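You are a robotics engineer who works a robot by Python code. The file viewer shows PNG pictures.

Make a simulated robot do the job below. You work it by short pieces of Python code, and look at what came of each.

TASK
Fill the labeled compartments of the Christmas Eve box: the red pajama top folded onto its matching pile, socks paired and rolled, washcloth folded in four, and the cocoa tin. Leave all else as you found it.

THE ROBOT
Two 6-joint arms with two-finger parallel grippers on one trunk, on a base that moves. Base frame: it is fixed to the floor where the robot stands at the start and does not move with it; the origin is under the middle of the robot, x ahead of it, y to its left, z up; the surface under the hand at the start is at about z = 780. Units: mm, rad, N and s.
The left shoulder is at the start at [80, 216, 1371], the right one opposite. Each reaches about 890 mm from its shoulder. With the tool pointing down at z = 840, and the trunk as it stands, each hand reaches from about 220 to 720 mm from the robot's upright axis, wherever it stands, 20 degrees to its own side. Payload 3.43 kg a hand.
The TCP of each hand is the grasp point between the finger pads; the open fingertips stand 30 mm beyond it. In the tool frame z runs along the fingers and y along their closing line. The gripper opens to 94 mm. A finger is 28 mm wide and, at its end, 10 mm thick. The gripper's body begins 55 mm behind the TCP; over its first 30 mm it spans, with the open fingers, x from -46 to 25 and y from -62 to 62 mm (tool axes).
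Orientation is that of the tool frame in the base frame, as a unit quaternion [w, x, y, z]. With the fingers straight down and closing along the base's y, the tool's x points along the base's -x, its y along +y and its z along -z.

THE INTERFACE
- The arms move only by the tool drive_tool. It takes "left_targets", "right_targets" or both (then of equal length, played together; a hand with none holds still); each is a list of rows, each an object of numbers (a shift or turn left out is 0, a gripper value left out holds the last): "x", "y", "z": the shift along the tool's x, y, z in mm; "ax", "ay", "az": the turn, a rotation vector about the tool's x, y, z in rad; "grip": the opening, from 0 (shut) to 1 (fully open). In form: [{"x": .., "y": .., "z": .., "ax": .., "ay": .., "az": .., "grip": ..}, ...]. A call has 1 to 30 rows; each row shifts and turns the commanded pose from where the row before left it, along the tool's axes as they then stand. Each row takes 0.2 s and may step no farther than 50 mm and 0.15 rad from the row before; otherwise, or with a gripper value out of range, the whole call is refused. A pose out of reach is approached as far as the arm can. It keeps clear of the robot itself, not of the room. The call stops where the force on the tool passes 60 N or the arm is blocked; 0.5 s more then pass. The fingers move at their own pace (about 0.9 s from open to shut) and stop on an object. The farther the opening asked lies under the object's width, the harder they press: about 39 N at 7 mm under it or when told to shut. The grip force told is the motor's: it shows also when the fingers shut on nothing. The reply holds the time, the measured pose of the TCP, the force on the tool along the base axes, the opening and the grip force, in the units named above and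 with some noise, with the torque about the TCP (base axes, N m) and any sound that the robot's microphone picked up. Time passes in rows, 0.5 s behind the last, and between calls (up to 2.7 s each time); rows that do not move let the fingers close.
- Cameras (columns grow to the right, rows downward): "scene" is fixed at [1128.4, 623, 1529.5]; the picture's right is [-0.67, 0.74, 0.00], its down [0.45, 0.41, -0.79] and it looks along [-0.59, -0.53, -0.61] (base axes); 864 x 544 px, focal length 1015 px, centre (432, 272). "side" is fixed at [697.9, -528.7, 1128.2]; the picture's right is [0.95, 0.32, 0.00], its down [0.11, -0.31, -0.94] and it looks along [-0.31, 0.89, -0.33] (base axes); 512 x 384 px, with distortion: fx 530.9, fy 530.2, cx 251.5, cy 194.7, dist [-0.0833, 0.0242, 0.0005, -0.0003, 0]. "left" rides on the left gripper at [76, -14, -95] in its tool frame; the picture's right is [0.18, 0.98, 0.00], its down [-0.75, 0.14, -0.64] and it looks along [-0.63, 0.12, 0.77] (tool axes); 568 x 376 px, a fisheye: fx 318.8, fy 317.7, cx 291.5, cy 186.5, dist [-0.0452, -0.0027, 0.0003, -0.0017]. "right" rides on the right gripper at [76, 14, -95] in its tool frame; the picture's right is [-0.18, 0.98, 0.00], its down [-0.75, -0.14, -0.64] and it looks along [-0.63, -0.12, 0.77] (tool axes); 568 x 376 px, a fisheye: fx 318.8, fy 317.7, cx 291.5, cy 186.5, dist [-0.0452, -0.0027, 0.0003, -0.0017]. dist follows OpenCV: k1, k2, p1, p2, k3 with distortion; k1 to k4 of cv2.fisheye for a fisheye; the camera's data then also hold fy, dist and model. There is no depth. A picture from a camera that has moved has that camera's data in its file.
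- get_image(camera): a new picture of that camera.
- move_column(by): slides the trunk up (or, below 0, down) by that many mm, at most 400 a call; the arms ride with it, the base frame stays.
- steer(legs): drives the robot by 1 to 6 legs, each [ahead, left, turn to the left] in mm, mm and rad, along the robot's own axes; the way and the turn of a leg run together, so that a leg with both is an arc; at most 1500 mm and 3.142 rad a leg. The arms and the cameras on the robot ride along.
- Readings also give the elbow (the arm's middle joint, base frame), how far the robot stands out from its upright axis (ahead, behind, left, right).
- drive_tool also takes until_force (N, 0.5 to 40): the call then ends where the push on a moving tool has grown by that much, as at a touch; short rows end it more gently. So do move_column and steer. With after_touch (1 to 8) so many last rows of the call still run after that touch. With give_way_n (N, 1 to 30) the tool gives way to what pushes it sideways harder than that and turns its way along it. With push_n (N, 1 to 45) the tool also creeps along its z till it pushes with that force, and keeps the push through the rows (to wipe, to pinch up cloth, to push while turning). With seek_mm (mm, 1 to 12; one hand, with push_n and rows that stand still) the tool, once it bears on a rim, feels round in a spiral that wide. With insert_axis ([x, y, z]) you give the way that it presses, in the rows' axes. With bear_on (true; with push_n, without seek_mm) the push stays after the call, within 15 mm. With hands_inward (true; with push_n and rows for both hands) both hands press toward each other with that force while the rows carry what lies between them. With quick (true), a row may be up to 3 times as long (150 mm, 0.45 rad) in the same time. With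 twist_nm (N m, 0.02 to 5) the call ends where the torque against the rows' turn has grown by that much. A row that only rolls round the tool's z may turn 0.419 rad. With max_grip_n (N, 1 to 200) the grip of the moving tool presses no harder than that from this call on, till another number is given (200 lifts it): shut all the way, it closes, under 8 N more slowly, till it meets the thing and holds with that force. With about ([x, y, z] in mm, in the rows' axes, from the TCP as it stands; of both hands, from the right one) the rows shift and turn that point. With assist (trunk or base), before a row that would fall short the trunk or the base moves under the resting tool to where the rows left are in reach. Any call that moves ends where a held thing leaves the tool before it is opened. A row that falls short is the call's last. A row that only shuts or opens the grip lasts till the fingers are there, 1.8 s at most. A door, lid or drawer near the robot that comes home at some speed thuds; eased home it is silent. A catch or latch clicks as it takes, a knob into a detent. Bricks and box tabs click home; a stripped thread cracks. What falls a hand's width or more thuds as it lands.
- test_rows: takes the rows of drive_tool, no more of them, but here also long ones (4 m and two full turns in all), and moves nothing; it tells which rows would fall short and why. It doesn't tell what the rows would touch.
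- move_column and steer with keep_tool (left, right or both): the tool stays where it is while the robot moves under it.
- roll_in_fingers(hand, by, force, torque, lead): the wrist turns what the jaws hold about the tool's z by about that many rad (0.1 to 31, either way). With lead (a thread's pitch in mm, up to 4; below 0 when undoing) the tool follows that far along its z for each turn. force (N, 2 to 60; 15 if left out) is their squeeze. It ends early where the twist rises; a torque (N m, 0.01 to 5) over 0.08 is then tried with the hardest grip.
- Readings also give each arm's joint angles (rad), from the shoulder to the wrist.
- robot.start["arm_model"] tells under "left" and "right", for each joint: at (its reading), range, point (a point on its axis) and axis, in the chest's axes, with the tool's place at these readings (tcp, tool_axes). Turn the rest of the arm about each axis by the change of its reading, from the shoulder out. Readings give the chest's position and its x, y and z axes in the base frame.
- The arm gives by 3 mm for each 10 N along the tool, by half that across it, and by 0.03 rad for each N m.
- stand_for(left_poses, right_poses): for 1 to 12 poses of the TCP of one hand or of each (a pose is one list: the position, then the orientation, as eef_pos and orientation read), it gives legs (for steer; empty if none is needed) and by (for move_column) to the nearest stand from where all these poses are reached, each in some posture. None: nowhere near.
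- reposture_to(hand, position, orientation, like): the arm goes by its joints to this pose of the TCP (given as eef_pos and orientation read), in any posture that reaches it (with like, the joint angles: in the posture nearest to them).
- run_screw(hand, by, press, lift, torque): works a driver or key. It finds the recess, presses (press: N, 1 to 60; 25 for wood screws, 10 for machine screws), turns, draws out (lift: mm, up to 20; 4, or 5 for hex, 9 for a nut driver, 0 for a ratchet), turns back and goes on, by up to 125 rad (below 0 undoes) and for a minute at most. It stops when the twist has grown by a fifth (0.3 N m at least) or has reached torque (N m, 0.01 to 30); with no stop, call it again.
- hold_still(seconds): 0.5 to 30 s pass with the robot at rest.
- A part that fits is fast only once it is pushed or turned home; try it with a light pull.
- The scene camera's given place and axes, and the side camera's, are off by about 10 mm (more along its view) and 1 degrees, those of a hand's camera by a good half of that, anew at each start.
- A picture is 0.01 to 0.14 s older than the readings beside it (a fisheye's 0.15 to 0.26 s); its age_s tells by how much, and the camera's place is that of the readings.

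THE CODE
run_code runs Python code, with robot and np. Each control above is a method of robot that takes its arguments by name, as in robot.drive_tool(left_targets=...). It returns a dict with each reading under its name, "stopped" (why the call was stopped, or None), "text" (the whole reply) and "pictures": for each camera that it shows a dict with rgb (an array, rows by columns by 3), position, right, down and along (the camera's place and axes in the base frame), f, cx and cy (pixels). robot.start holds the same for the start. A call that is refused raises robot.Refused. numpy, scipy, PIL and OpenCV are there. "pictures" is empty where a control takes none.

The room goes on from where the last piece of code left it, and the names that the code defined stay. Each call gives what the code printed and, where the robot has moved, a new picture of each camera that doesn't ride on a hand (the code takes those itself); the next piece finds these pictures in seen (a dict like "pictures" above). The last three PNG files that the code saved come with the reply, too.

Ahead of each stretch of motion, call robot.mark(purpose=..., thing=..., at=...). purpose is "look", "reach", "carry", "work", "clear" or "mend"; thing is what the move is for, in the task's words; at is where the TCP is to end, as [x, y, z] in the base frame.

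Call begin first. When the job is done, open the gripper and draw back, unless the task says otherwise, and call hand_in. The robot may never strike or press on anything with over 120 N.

Request:
begin()

```text
The code runs in /workdir/runs/start0.
clock: 0.0
left_eef_pos: [524.6, 286.1, 933.3]
left_orientation: [0.0, 0.001, 1.0, 0.0]
left_wrist_force: [0.0, 0.0, 0.0]
left_torque: [0.0, 0.0, 0.0]
left_opening: 94.0
left_finger_force: 0.1
left_joint angles: [0.157, 0.312, 0.0, 1.696, 0.0, -2.007, -0.159]
left_elbow: [225.1, 239.0, 1038.0]
right_eef_pos: [557.2, -148.2, 933.2]
right_orientation: [0.0, 0.0, 1.0, 0.0]
right_wrist_force: [0.0, 0.0, 0.0]
right_torque: [0.0, 0.0, 0.0]
right_opening: 94.0
right_finger_force: 0.2
right_joint angles: [-0.14, 0.396, 0.0, 1.566, 0.0, -1.963, 0.141]
right_elbow: [252.0, -191.0, 1051.0]
trunk travel left (down, up): [-703.0, 137.0]
robot x, y, heading: [-0.2, -1.1, 0.002]
stands out: [600.0, 330.0, 350.0, 300.0]
chest position: [0.3, -0.0, 1371.2]
chest axes: [[1.0, 0.0, -0.0003], [0.0, 1.0, 0.0], [0.0003, 0.0, 1.0]]
at 0 s; pictures: scene, side
```

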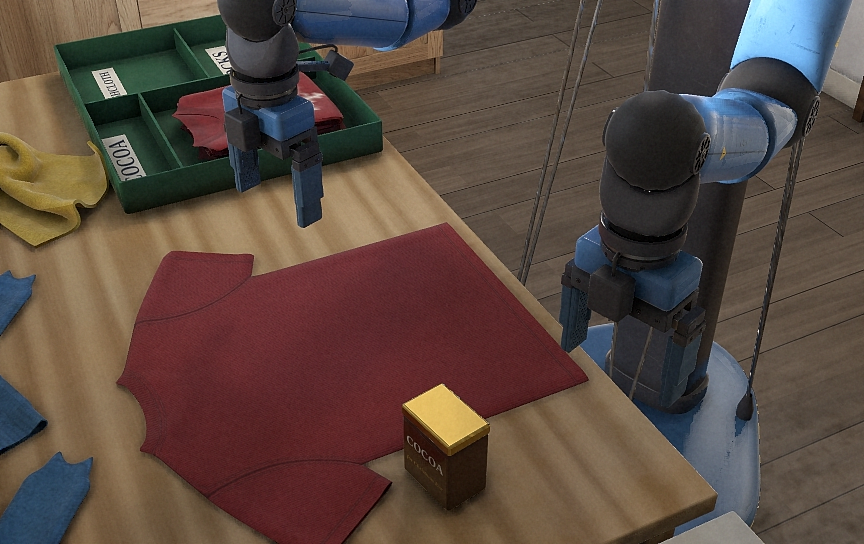

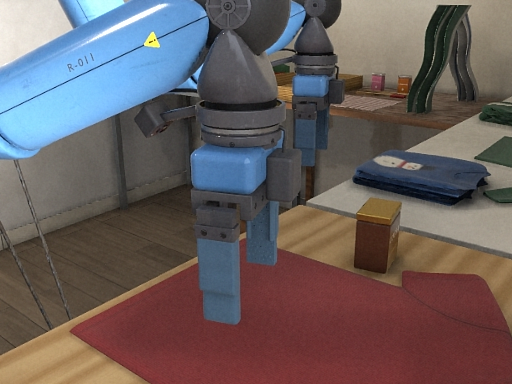

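```python
import json, numpy as np
from PIL import Image
print(robot.start.keys())
for k,v in robot.start.items():
    if k not in ('pictures',): print(k, v)
print([m for m in dir(robot) if not m.startswith('_')])
P={}
for c in ['left','right','scene','side']:
    r=robot.get_image(camera=c)
    p=r['pictures'][c]; P[c]=p
    print(c,{k:v for k,v in p.items() if k!='rgb'})
Image.fromarray(P['left']['rgb']).resize((1136,752),Image.LANCZOS).save('l0.png')
Image.fromarray(P['right']['rgb']).resize((1136,752),Image.LANCZOS).save('r0.png')
Image.fromarray(P['scene']['rgb']).resize((1728,1088),Image.LANCZOS).save('s0.png')
```

```text
dict_keys(['stopped', 'text', 'clock', 'left_eef_pos', 'left_orientation', 'left_wrist_force', 'left_torque', 'left_opening', 'left_finger_force', 'left_joint angles', 'left_elbow', 'right_eef_pos', 'right_orientation', 'right_wrist_force', 'right_torque', 'right_opening', 'right_finger_force', 'right_joint angles', 'right_elbow', 'trunk travel left (down, up)', 'robot x, y, heading', 'stands out', 'chest position', 'chest axes', 'pictures', 'arm_model'])
stopped None
text clock: 0.0
left_eef_pos: [524.6, 286.1, 933.3]
left_orientation: [0.0, 0.001, 1.0, 0.0]
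left_wrist_force: [0.0, 0.0, 0.0]
left_torque: [0.0, 0.0, 0.0]
left_opening: 94.0
left_finger_force: 0.1
left_joint angles: [0.157, 0.312, 0.0, 1.696, 0.0, -2.007, -0.159]
left_elbow: [225.1, 239.0, 1038.0]
right_eef_pos: [557.2, -148.2, 933.2]
right_orientation: [0.0, 0.0, 1.0, 0.0]
right_wrist_force: [0.0, 0.0, 0.0]
right_torque: [0.0, 0.0, 0.0]
right_opening: 94.0
right_finger_force: 0.2
right_joint angles: [-0.14, 0.396, 0.0, 1.566, 0.0, -1.963, 0.141]
right_elbow: [252.0, -191.0, 1051.0]
trunk travel left (down, up): [-703.0, 137.0]
robot x, y, heading: [-0.2, -1.1, 0.002]
stands out: [600.0, 330.0, 350.0, 300.0]
chest position: [0.3, -0.0, 1371.2]
chest axes: [[1.0, 0.0, -0.0003], [0.0, 1.0, 0.0], [0.0003, 0.0, 1.0]]
clock 0.0
left_eef_pos [524.6, 286.1, 933.3]
left_orientation [0.0, 0.001, 1.0, 0.0]
left_wrist_force [0.0, 0.0, 0.0]
left_torque [0.0, 0.0, 0.0]
left_opening 94.0
left_finger_force 0.1
left_joint angles [0.157, 0.312, 0.0, 1.696, 0.0, -2.007, -0.159]
left_elbow [225.1, 239.0, 1038.0]
right_eef_pos [557.2, -148.2, 933.2]
right_orientation [0.0, 0.0, 1.0, 0.0]
right_wrist_force [0.0, 0.0, 0.0]
right_torque [0.0, 0.0, 0.0]
right_opening 94.0
right_finger_force 0.2
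right_joint angles [-0.14, 0.396, 0.0, 1.566, 0.0, -1.963, 0.141]
right_elbow [252.0, -191.0, 1051.0]
trunk travel left (down, up) [-703.0, 137.0]
robot x, y, heading [-0.2, -1.1, 0.002]
stands out [600.0, 330.0, 350.0, 300.0]
chest position [0.3, -0.0, 1371.2]
chest axes [[1.0, 0.0, -0.0003], [0.0, 1.0, 0.0], [0.0003, 0.0, 1.0]]
arm_model {'left': {'at': [0.15725, 0.31189, 0.0, 1.69611, 0.00035, -2.0073, -0.15813], 'range': [[-1.8675, 1.8675], [-1.15192, 2.16421], [0.0, 0.0], [0.03491, 2.56563], [-2.86234, 2.86234], [-2.00713, 2.00713], [-3.00197, 3.00197]], 'point': [[79.6, 215.6, 102.1], [79.7, 215.6, 0.2], [112.6, 220.8, -103.2], [224.3, 238.5, -333.3], [330.7, 255.4, -323.8], [523.9, 286.1, -232.4], [524.0, 286.1, -302.4]], 'axis': [[-0.0003, 0.0, 1.0], [0.1567, -0.9876, 0.0], [0.0, 0.0, 0.0], [0.1567, -0.9876, 0.0], [-0.8947, -0.1419, -0.4235], [0.1566, -0.9877, 0.0003], [-0.0008, 0.0001, 1.0]], 'slides': [False, False, False, False, False, False, False], 'tcp': [524.1, 286.0, -437.4], 'tool_axes': [[-1.0, 0.0009, -0.0008], [0.0009, 1.0, -0.0001], [0.0008, -0.0001, -1.0]]}, 'right': {'at': [-0.1405, 0.39671, 0.0, 1.56608, -0.00017, -1.96332, 0.1405], 'range': [[-1.8675, 1.8675], [-1.15192, 2.16421], [0.0, 0.0], [0.03491, 2.56563], [-2.86234, 2.86234], [-2.00713, 2.00713], [-3.00197, 3.00197]], 'point': [[79.6, -215.7, 102.1], [79.7, -215.7, 0.2], [121.3, -209.8, -100.0], [252.2, -191.3, -319.7], [359.2, -176.1, -315.1], [556.8, -148.2, -232.5], [556.8, -148.2, -302.5]], 'axis': [[0.0003, 0.0, -1.0], [0.14, -0.9902, 0.0], [0.0, 0.0, 0.0], [0.14, -0.9902, 0.0], [0.9149, 0.1294, 0.3823], [0.14, -0.9902, 0.0001], [-0.0003, -0.0001, -1.0]], 'slides': [False, False, False, False, False, False, False], 'tcp': [556.7, -148.2, -437.5], 'tool_axes': [[-1.0, 0.0001, 0.0003],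 [0.0001, 1.0, -0.0001], [-0.0003, -0.0001, -1.0]]}}
['Refused', 'start']
left {'position': array([ 448.6,  271.5, 1028.9]), 'right': array([-1.832e-01,  9.831e-01, -3.000e-04]), 'down': array([0.7531, 0.1405, 0.6427]), 'along': array([ 0.6319,  0.1176, -0.766 ]), 'f': 318.8, 'cx': 291.5, 'cy': 186.5, 'fy': 317.7, 'dist': array([-0.0452, -0.0027,  0.0003, -0.0017]), 'model': 'fisheye', 'age_s': 0.228}
right {'position': array([ 481.6, -133.9, 1027.3]), 'right': array([ 0.1841,  0.9829, -0.    ]), 'down': array([ 0.7538, -0.1412,  0.6417]), 'along': array([ 0.6308, -0.1182, -0.7669]), 'f': 318.8, 'cx': 291.5, 'cy': 186.5, 'fy': 317.7, 'dist': array([-0.0452, -0.0027,  0.0003, -0.0017]), 'model': 'fisheye', 'age_s': 0.171}
scene {'position': array([1128.4,  623. , 1529.5]), 'right': array([-0.67  ,  0.7424,  0.    ]), 'down': array([ 0.4545,  0.4101, -0.7907]), 'along': array([-0.587 , -0.5297, -0.6122]), 'f': 1015.1, 'cx': 432.0, 'cy': 272.0, 'age_s': 0.118}
side {'position': array([ 697.9, -528.7, 1128.2]), 'right': array([0.9458, 0.3247, 0.    ]), 'down': array([ 0.1079, -0.3144, -0.9431]), 'along': array([-0.3062,  0.892 , -0.3324]), 'f': 530.9, 'cx': 251.5, 'cy': 194.7, 'fy': 530.2, 'dist': array([-0.0833,  0.0242,  0.0005, -0.0003,  0.    ]), 'model': 'radial', 'age_s': 0.118}
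at 0 s; pictures: l0.png, r0.png, s0.png
```

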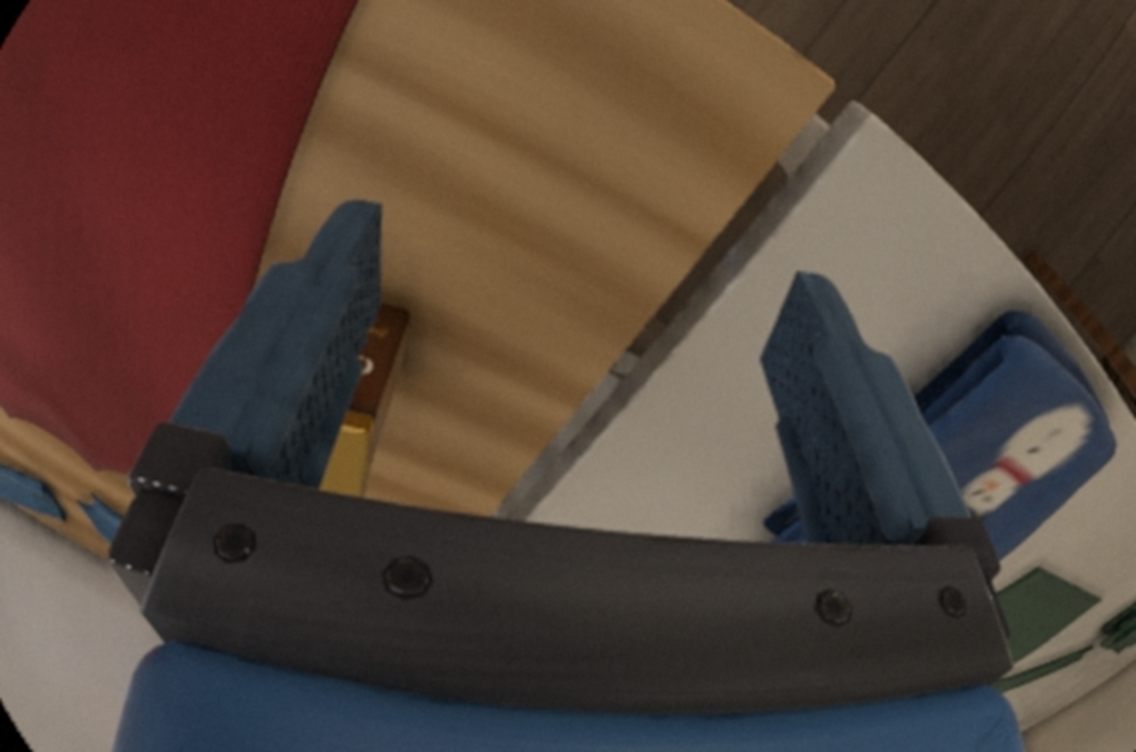

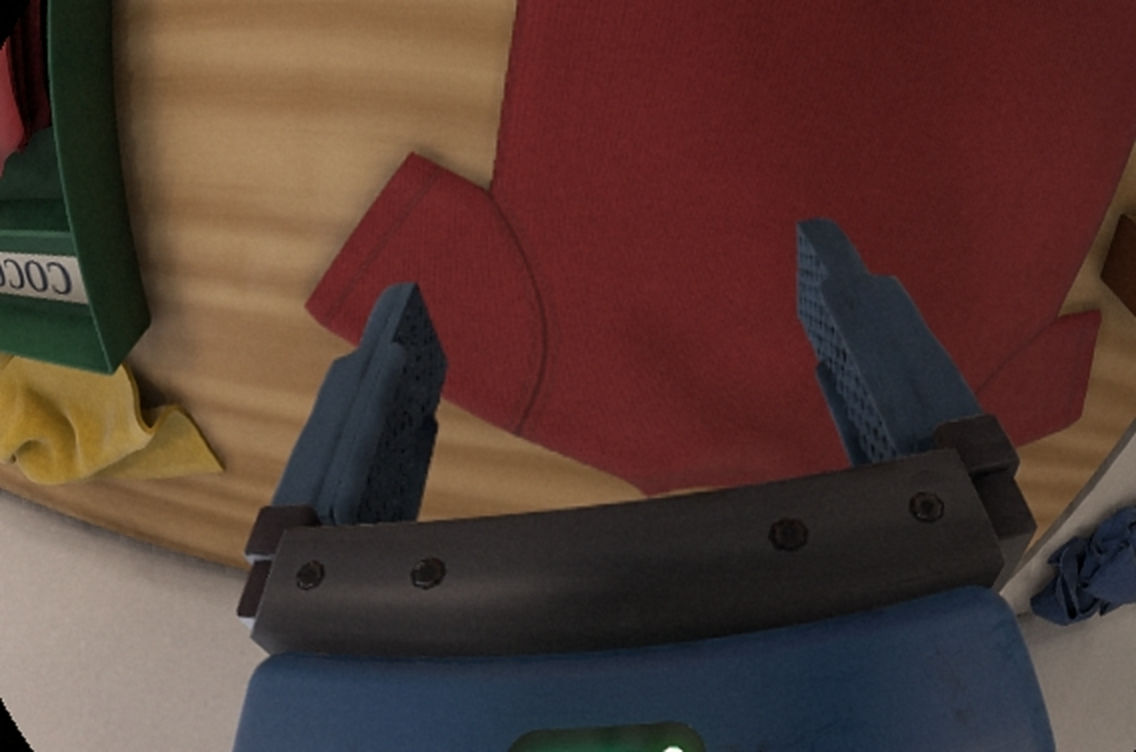

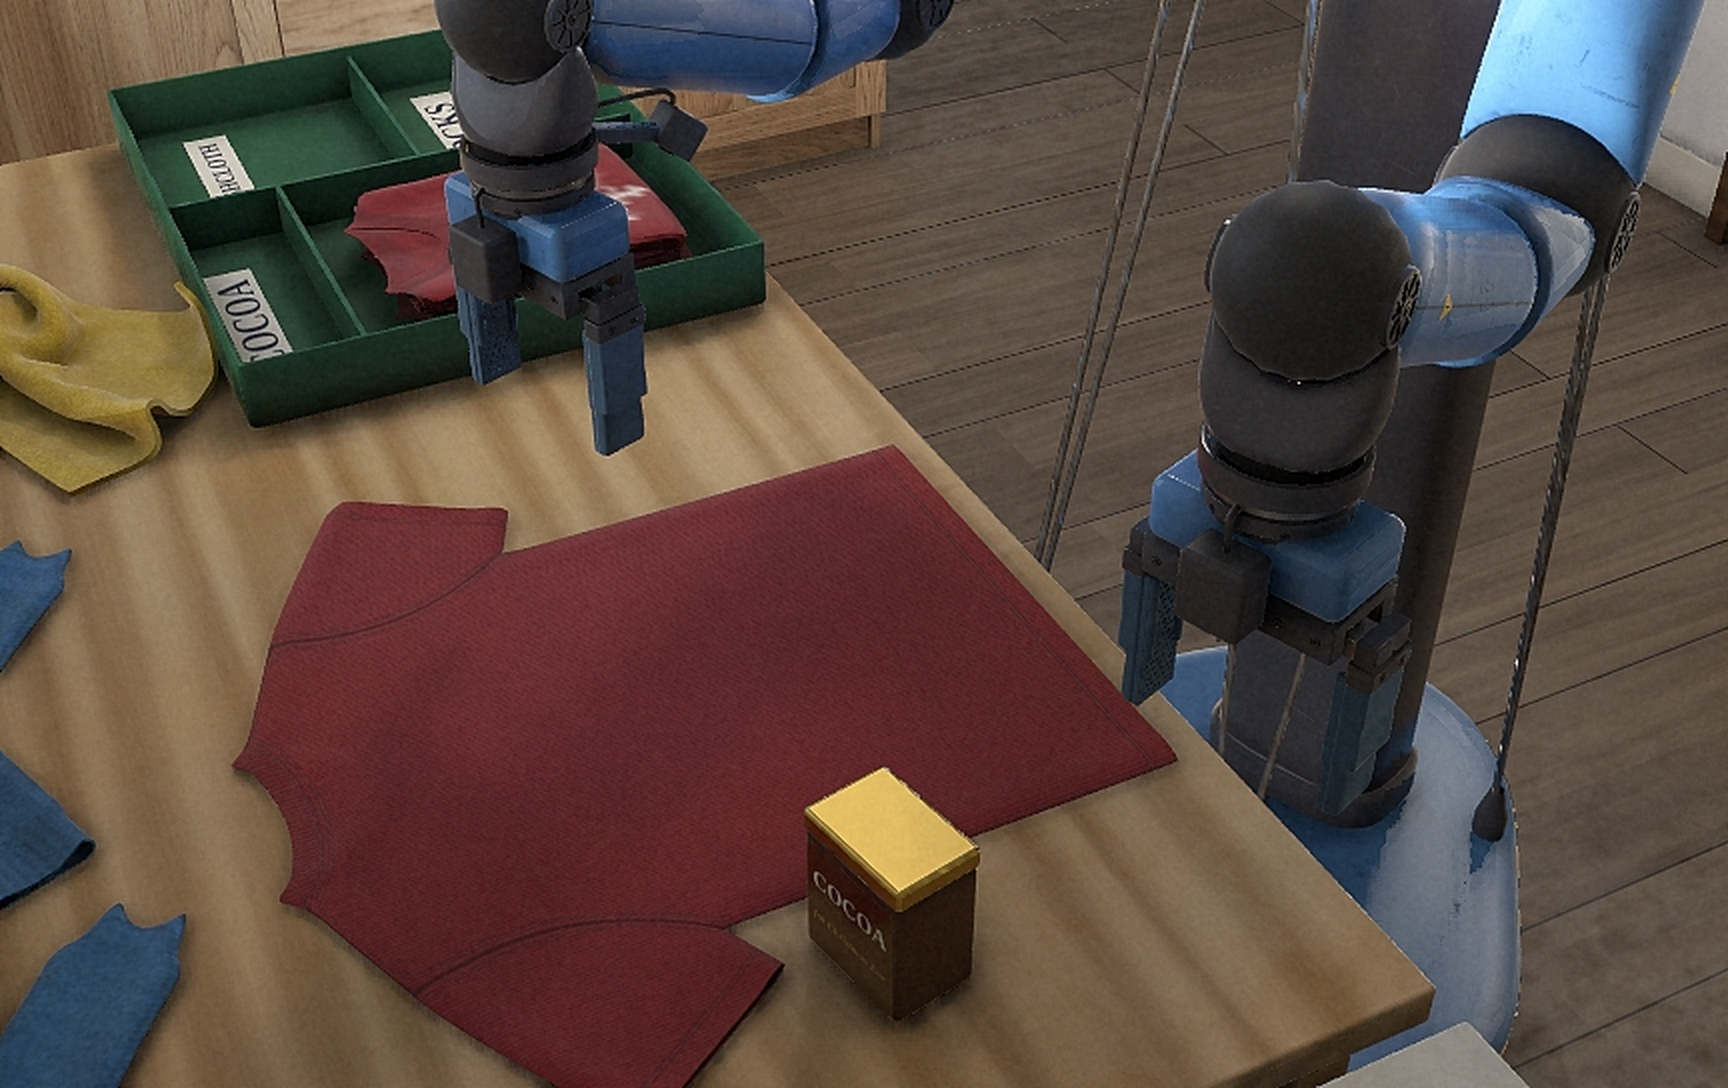

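```python
import cv2
from PIL import ImageDraw
def proj(p,X):
    X=np.asarray(X,float); d=X-p['position']
    x=d@p['right']; y=d@p['down']; z=d@p['along']
    m=p.get('model'); fy=p.get('fy',p['f'])
    if m=='fisheye':
        r=np.hypot(x,y); th=np.arctan2(r,z); k=p['dist']
        td=th*(1+k[0]*th**2+k[1]*th**4+k[2]*th**6+k[3]*th**8)
        s=td/np.maximum(r,1e-9); u=p['f']*x*s+p['cx']; v=fy*y*s+p['cy']
        u=np.where(th<1.35,u,-1e4)
    else:
        z=np.where(z>1,z,1e-6); a=x/z; b=y/z
        if m=='radial':
            k=p['dist']; r2=a*a+b*b; g=1+k[0]*r2+k[1]*r2**2+k[4]*r2**3
            a,b=a*g+2*k[2]*a*b+k[3]*(r2+2*a*a), b*g+k[2]*(r2+2*b*b)+2*k[3]*a*b
            a=np.where(r2<1,a,1e4)
        u=p['f']*a+p['cx']; v=fy*b+p['cy']
    return np.stack([u,v],-1)
def ray(p,u,v):
    m=p.get('model'); fy=p.get('fy',p['f'])
    a=(u-p['cx'])/p['f']; b=(v-p['cy'])/fy
    if m=='fisheye':
        td=np.hypot(a,b); th=td; k=p['dist']
        for _ in range(20): th=td/(1+k[0]*th**2+k[1]*th**4+k[2]*th**6+k[3]*th**8)
        d=np.array([a/max(td,1e-9)*np.sin(th),b/max(td,1e-9)*np.sin(th),np.cos(th)])
    else:
        if m=='radial':
            K=np.array([[p['f'],0,p['cx']],[0,fy,p['cy']],[0,0,1]])
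            a,b=cv2.undistortPoints(np.array([[[u,v]]],float),K,np.array(p['dist']))[0,0]
        d=np.array([a,b,1.])
    D=d[0]*p['right']+d[1]*p['down']+d[2]*p['along']
    return D/np.linalg.norm(D)
def hit(p,u,v,z=780):
    D=ray(p,u,v); t=(z-p['position'][2])/D[2]; return p['position']+t*D
def tri(obs):
    A=np.zeros((3,3));b=np.zeros(3)
    for p,u,v in obs:
        D=ray(p,u,v); M=np.eye(3)-np.outer(D,D); A+=M; b+=M@p['position']
    X=np.linalg.solve(A,b)
    return X,[float(np.linalg.norm(np.cross(X-p['position'],ray(p,u,v)))) for p,u,v in obs]
def ortho(p,x0,x1,y0,y1,z=780,s=1.0,grid=50,fn=None,gain=1.0):
    # picture: up = +x, left = +y
    H=int((x1-x0)*s);W=int((y1-y0)*s)
    xs=x1-(np.arange(H)+.5)/s; ys=y1-(np.arange(W)+.5)/s
    X=np.stack(list(np.meshgrid(xs,ys,indexing='ij'))+[np.full((H,W),float(z))],-1)
    uv=proj(p,X).astype(np.float32)
    im=cv2.remap(p['rgb'],uv[...,0],uv[...,1],cv2.INTER_CUBIC)
    im=np.clip(im.astype(float)*gain,0,255).astype(np.uint8)
    I=Image.fromarray(im); d=ImageDraw.Draw(I,'RGBA')
    if grid:
        for x in range(int(np.ceil(x0/grid))*grid,int(x1)+1,grid):
            d.line([(0,(x1-x)*s),(W,(x1-x)*s)],fill=(255,255,255,60)); d.text((2,(x1-x)*s-11),str(x),fill=(255,255,0,255))
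        for y in range(int(np.ceil(y0/grid))*grid,int(y1)+1,grid):
            d.line([((y1-y)*s,0),((y1-y)*s,H)],fill=(255,255,255,60)); d.text(((y1-y)*s+2,2),str(y),fill=(0,255,255,255))
    if fn: I.save(fn)
    return I
ortho(P['scene'],200,1200,-950,550,fn='a.png',gain=1.3)
ortho(P['right'],200,1400,-950,550,fn='b.png',gain=1.3)
ortho(P['left'],200,1400,-550,950,fn='c.png',gain=1.3)
```

```text
at 0 s; pictures: a.png, b.png, c.png
```

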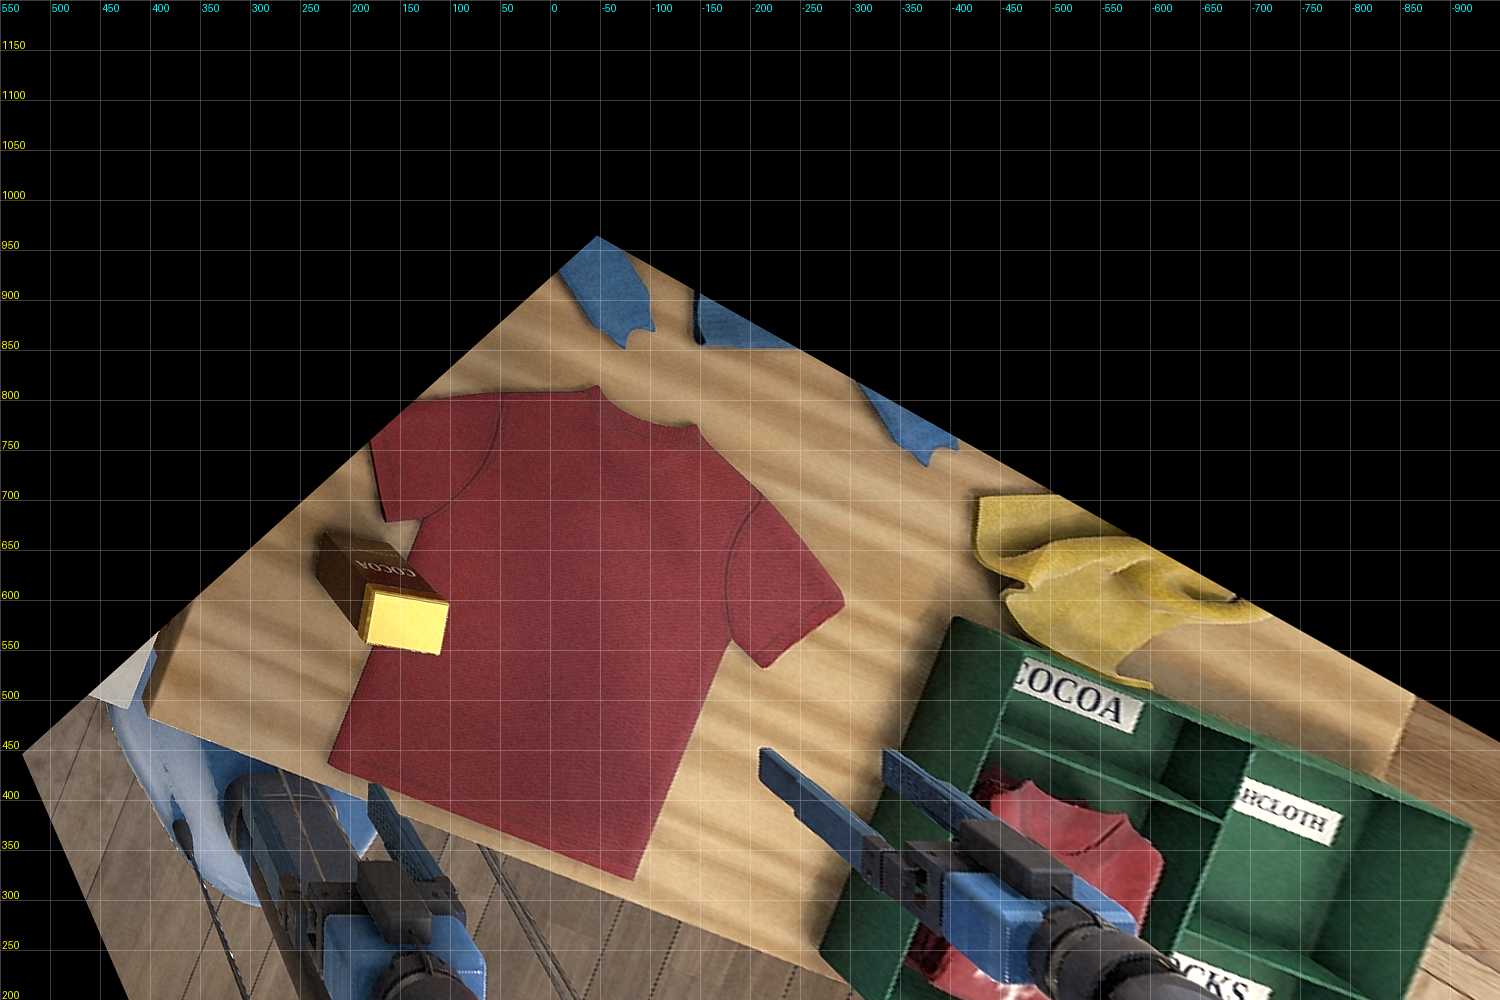

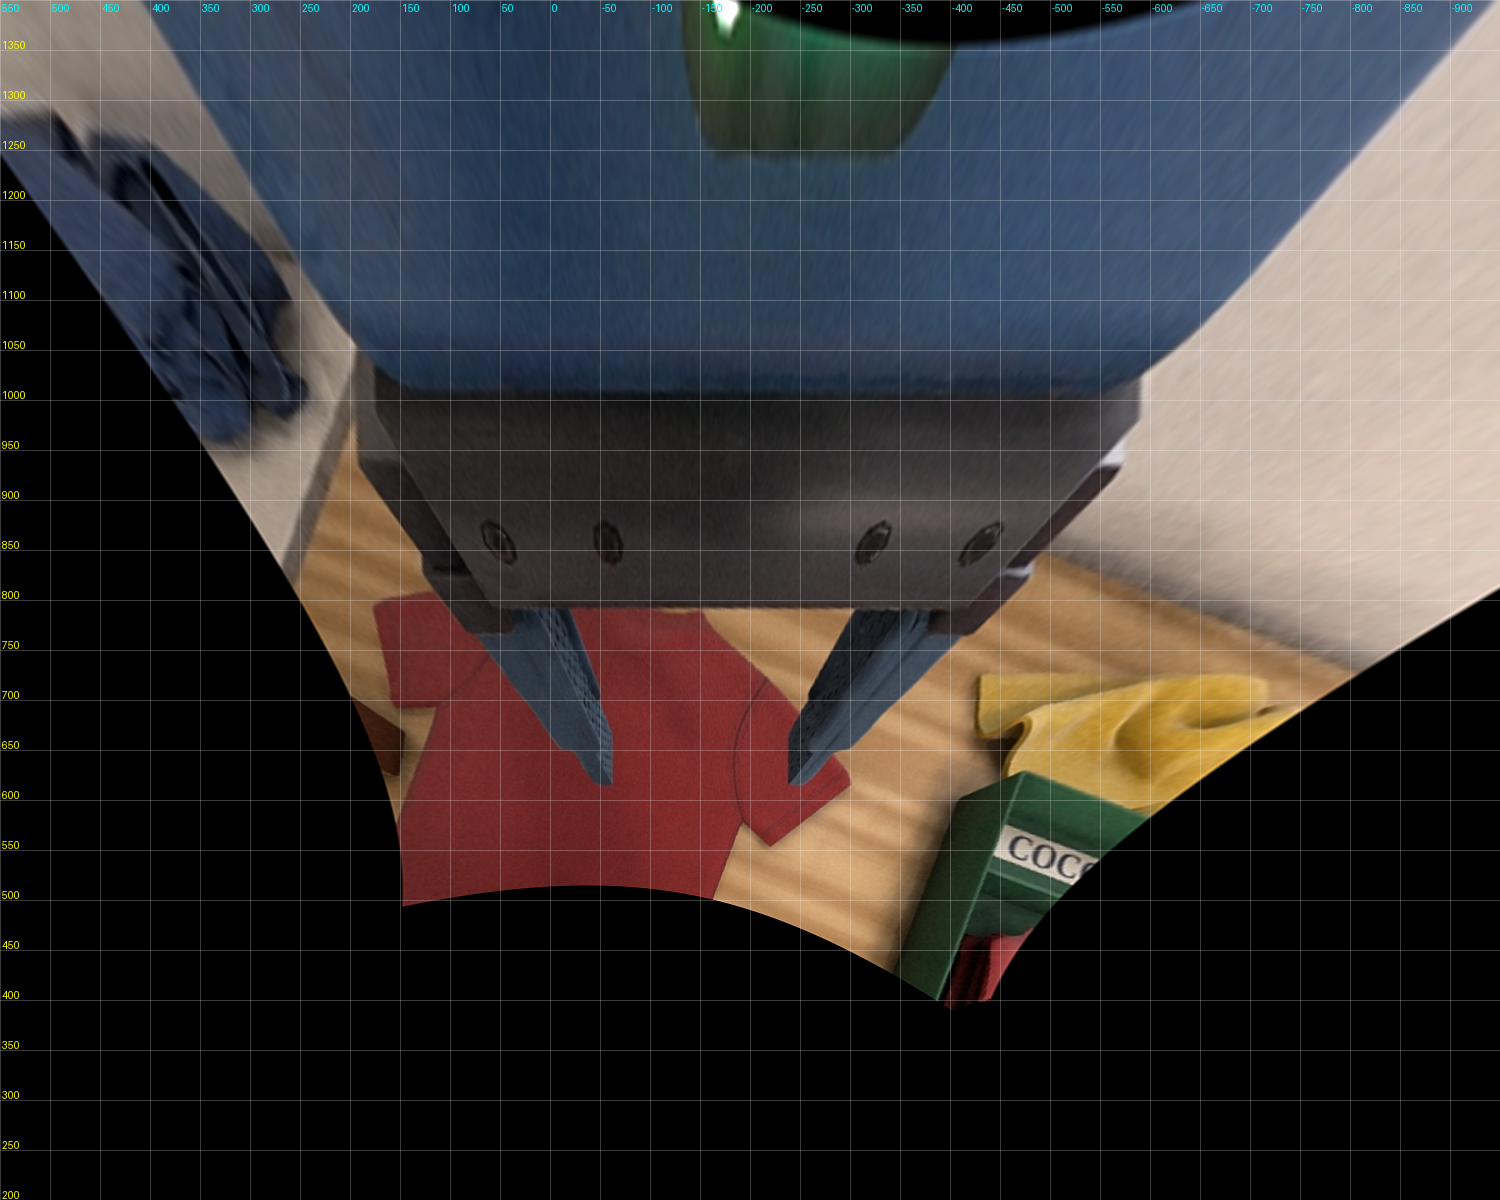

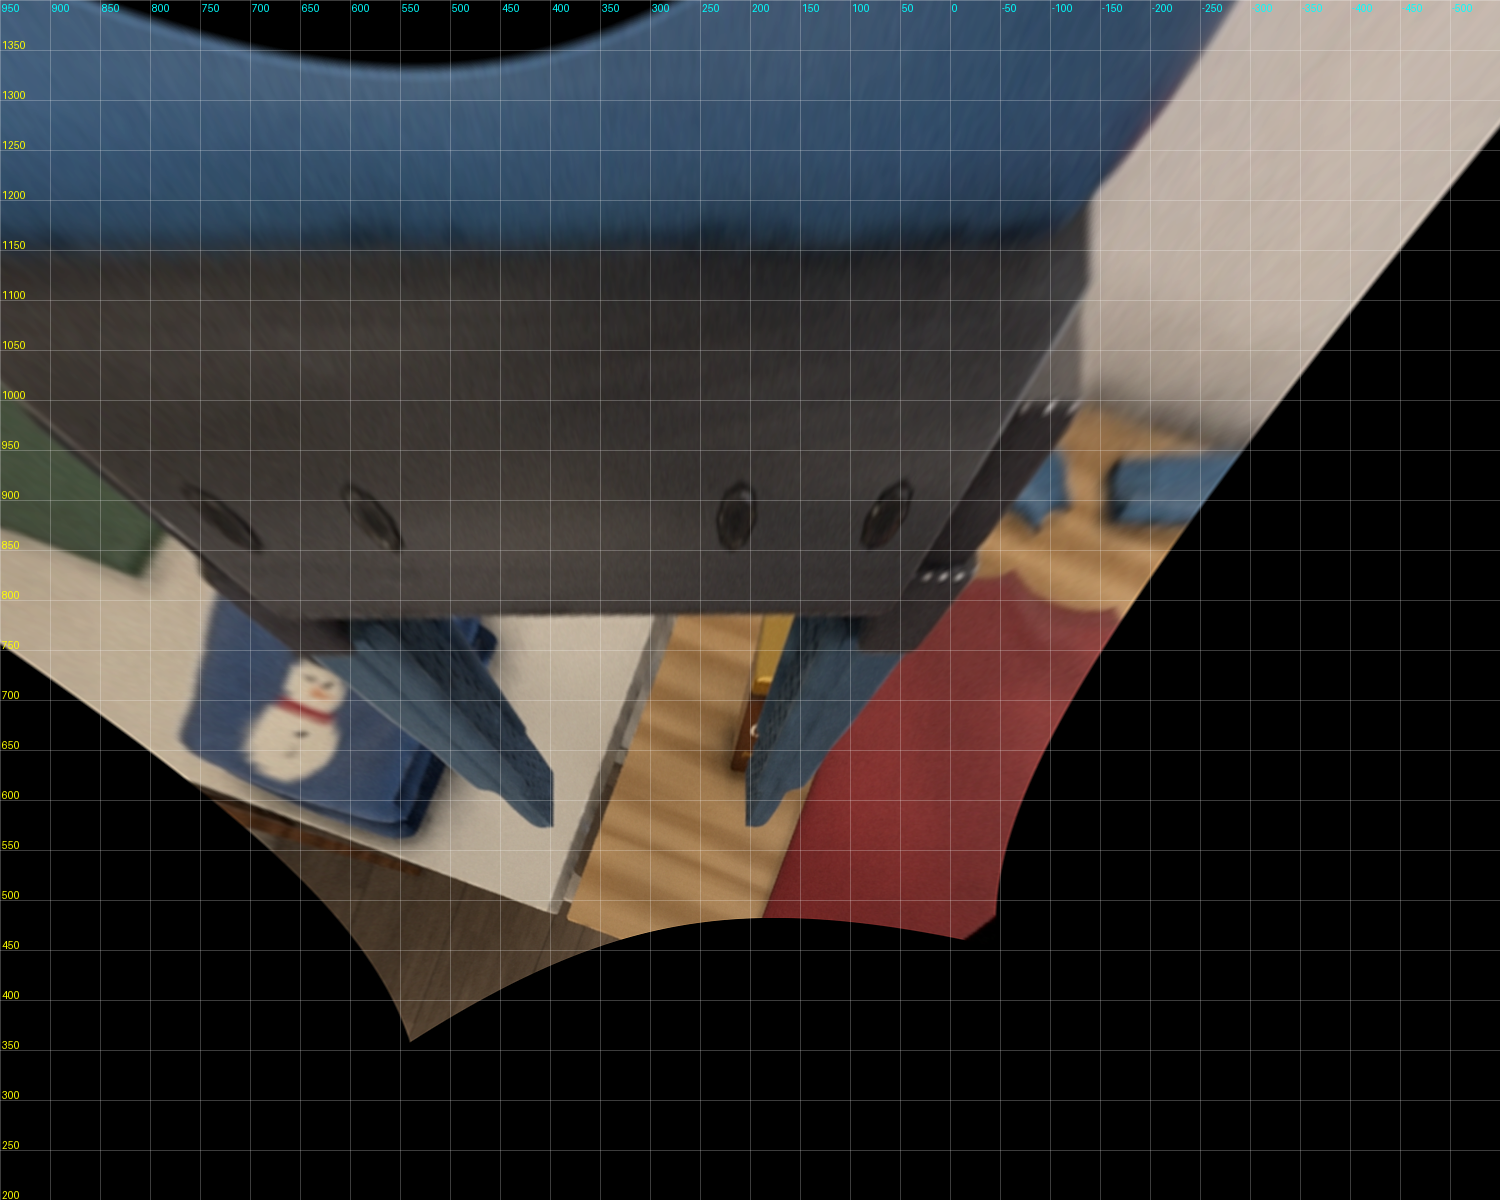

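```python
from scipy.spatial.transform import Rotation as Rot
def q2R(q): return Rot.from_quat([q[1],q[2],q[3],q[0]]).as_matrix()
def R2q(R):
    q=Rot.from_matrix(R).as_quat(); return [q[3],q[0],q[1],q[2]]
def tips(st,h):
    p=np.array(st[h+'_eef_pos']);R=q2R(st[h+'_orientation']);o=st[h+'_opening']/2
    return np.array([p+R@np.array([x,s*(o+t),30]) for s in (-1,1) for t in (0,10) for x in (-14,14)])
def crop(p,u0,v0,u1,v1,k=6,pts=None,fn=None,gain=1.3,tick=10):
    im=np.clip(p['rgb'].astype(float)*gain,0,255).astype(np.uint8)
    I=Image.fromarray(im).crop((u0,v0,u1,v1)).resize(((u1-u0)*k,(v1-v0)*k),Image.BICUBIC)
    d=ImageDraw.Draw(I,'RGBA')
    if tick:
        for u in range(-(-u0//tick)*tick,u1,tick):
            d.line([((u-u0+.5)*k,0),((u-u0+.5)*k,8)],fill=(255,255,0,255)); d.text(((u-u0+.5)*k+2,8),str(u),fill=(255,255,0,255))
        for v in range(-(-v0//tick)*tick,v1,tick):
            d.line([(0,(v-v0+.5)*k),(8,(v-v0+.5)*k)],fill=(255,255,0,255)); d.text((10,(v-v0+.5)*k-5),str(v),fill=(255,255,0,255))
    if pts is not None:
        for u,v in pts:
            a,b=(u-u0+.5)*k,(v-v0+.5)*k; d.ellipse([a-2,b-2,a+2,b+2],fill=(0,255,0,255))
    if fn: I.save(fn)
    return I
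def mont(ims,fn,cols=None):
    cols=cols or len(ims); w=max(i.width for i in ims); h=max(i.height for i in ims); rows=-(-len(ims)//cols)
    M=Image.new('RGB',(w*cols,h*rows))
    for n,i in enumerate(ims): M.paste(i,(n%cols*w,n//cols*h))
    M.save(fn)
S0=robot.start
T=np.vstack([tips(S0,'left'),tips(S0,'right')])
mont([crop(P['scene'],220,150,340,250,pts=proj(P['scene'],T)),crop(P['scene'],550,320,710,430,pts=proj(P['scene'],T),k=5)],'a.png')
mont([crop(P['left'],130,70,450,220,k=4,pts=proj(P['left'],tips(S0,'left')),tick=20,gain=1.8),crop(P['right'],140,70,460,220,k=4,pts=proj(P['right'],tips(S0,'right')),tick=20,gain=1.8)],'b.png',1)
crop(P['side'],0,0,512,384,k=3,pts=proj(P['side'],T),fn='c.png',tick=20)
print(proj(P['scene'],T).round(1)); print(proj(P['left'],T[:8]).round(1)); print(proj(P['right'],T[8:]).round(1)); print(proj(P['side'],T).round(1))
```

```text
[[551.9 347.7]
 [569.9 332.8]
 [543.2 342.8]
 [561.3 328.1]
 [638.7 396.4]
 [656.2 379.8]
 [648.6 401.9]
 [665.9 385.1]
 [224.3 189. ]
 [243.6 179. ]
 [218.7 185.7]
 [238.  175.9]
 [279.5 220.9]
 [298.9 210.1]
 [285.7 224.5]
 [305.1 213.5]]
[[192.6 150.7]
 [193.8  99.2]
 [173.6 148.1]
 [172.9  97.1]
 [376.7 178.4]
 [395.8 133.1]
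 [393.6 181.2]
 [413.7 137.3]]
[[206.1 179.8]
 [186.9 134.2]
 [189.  182.6]
 [168.7 138.3]
 [391.9 152.1]
 [391.  100.3]
 [411.  149.6]
 [412.   98.1]]
[[316.1 164.3]
 [298.3 162.6]
 [314.7 166. ]
 [296.7 164.3]
 [328.2 149.6]
 [312.  148.3]
 [329.4 148.3]
 [313.3 146.9]
 [236.6 315. ]
 [203.6 308.8]
 [232.1 321.8]
 [198.4 315.2]
 [271.8 263.3]
 [243.6 259. ]
 [274.9 258.8]
 [247.1 254.6]]
at 0 s; pictures: a.png, b.png, c.png
```

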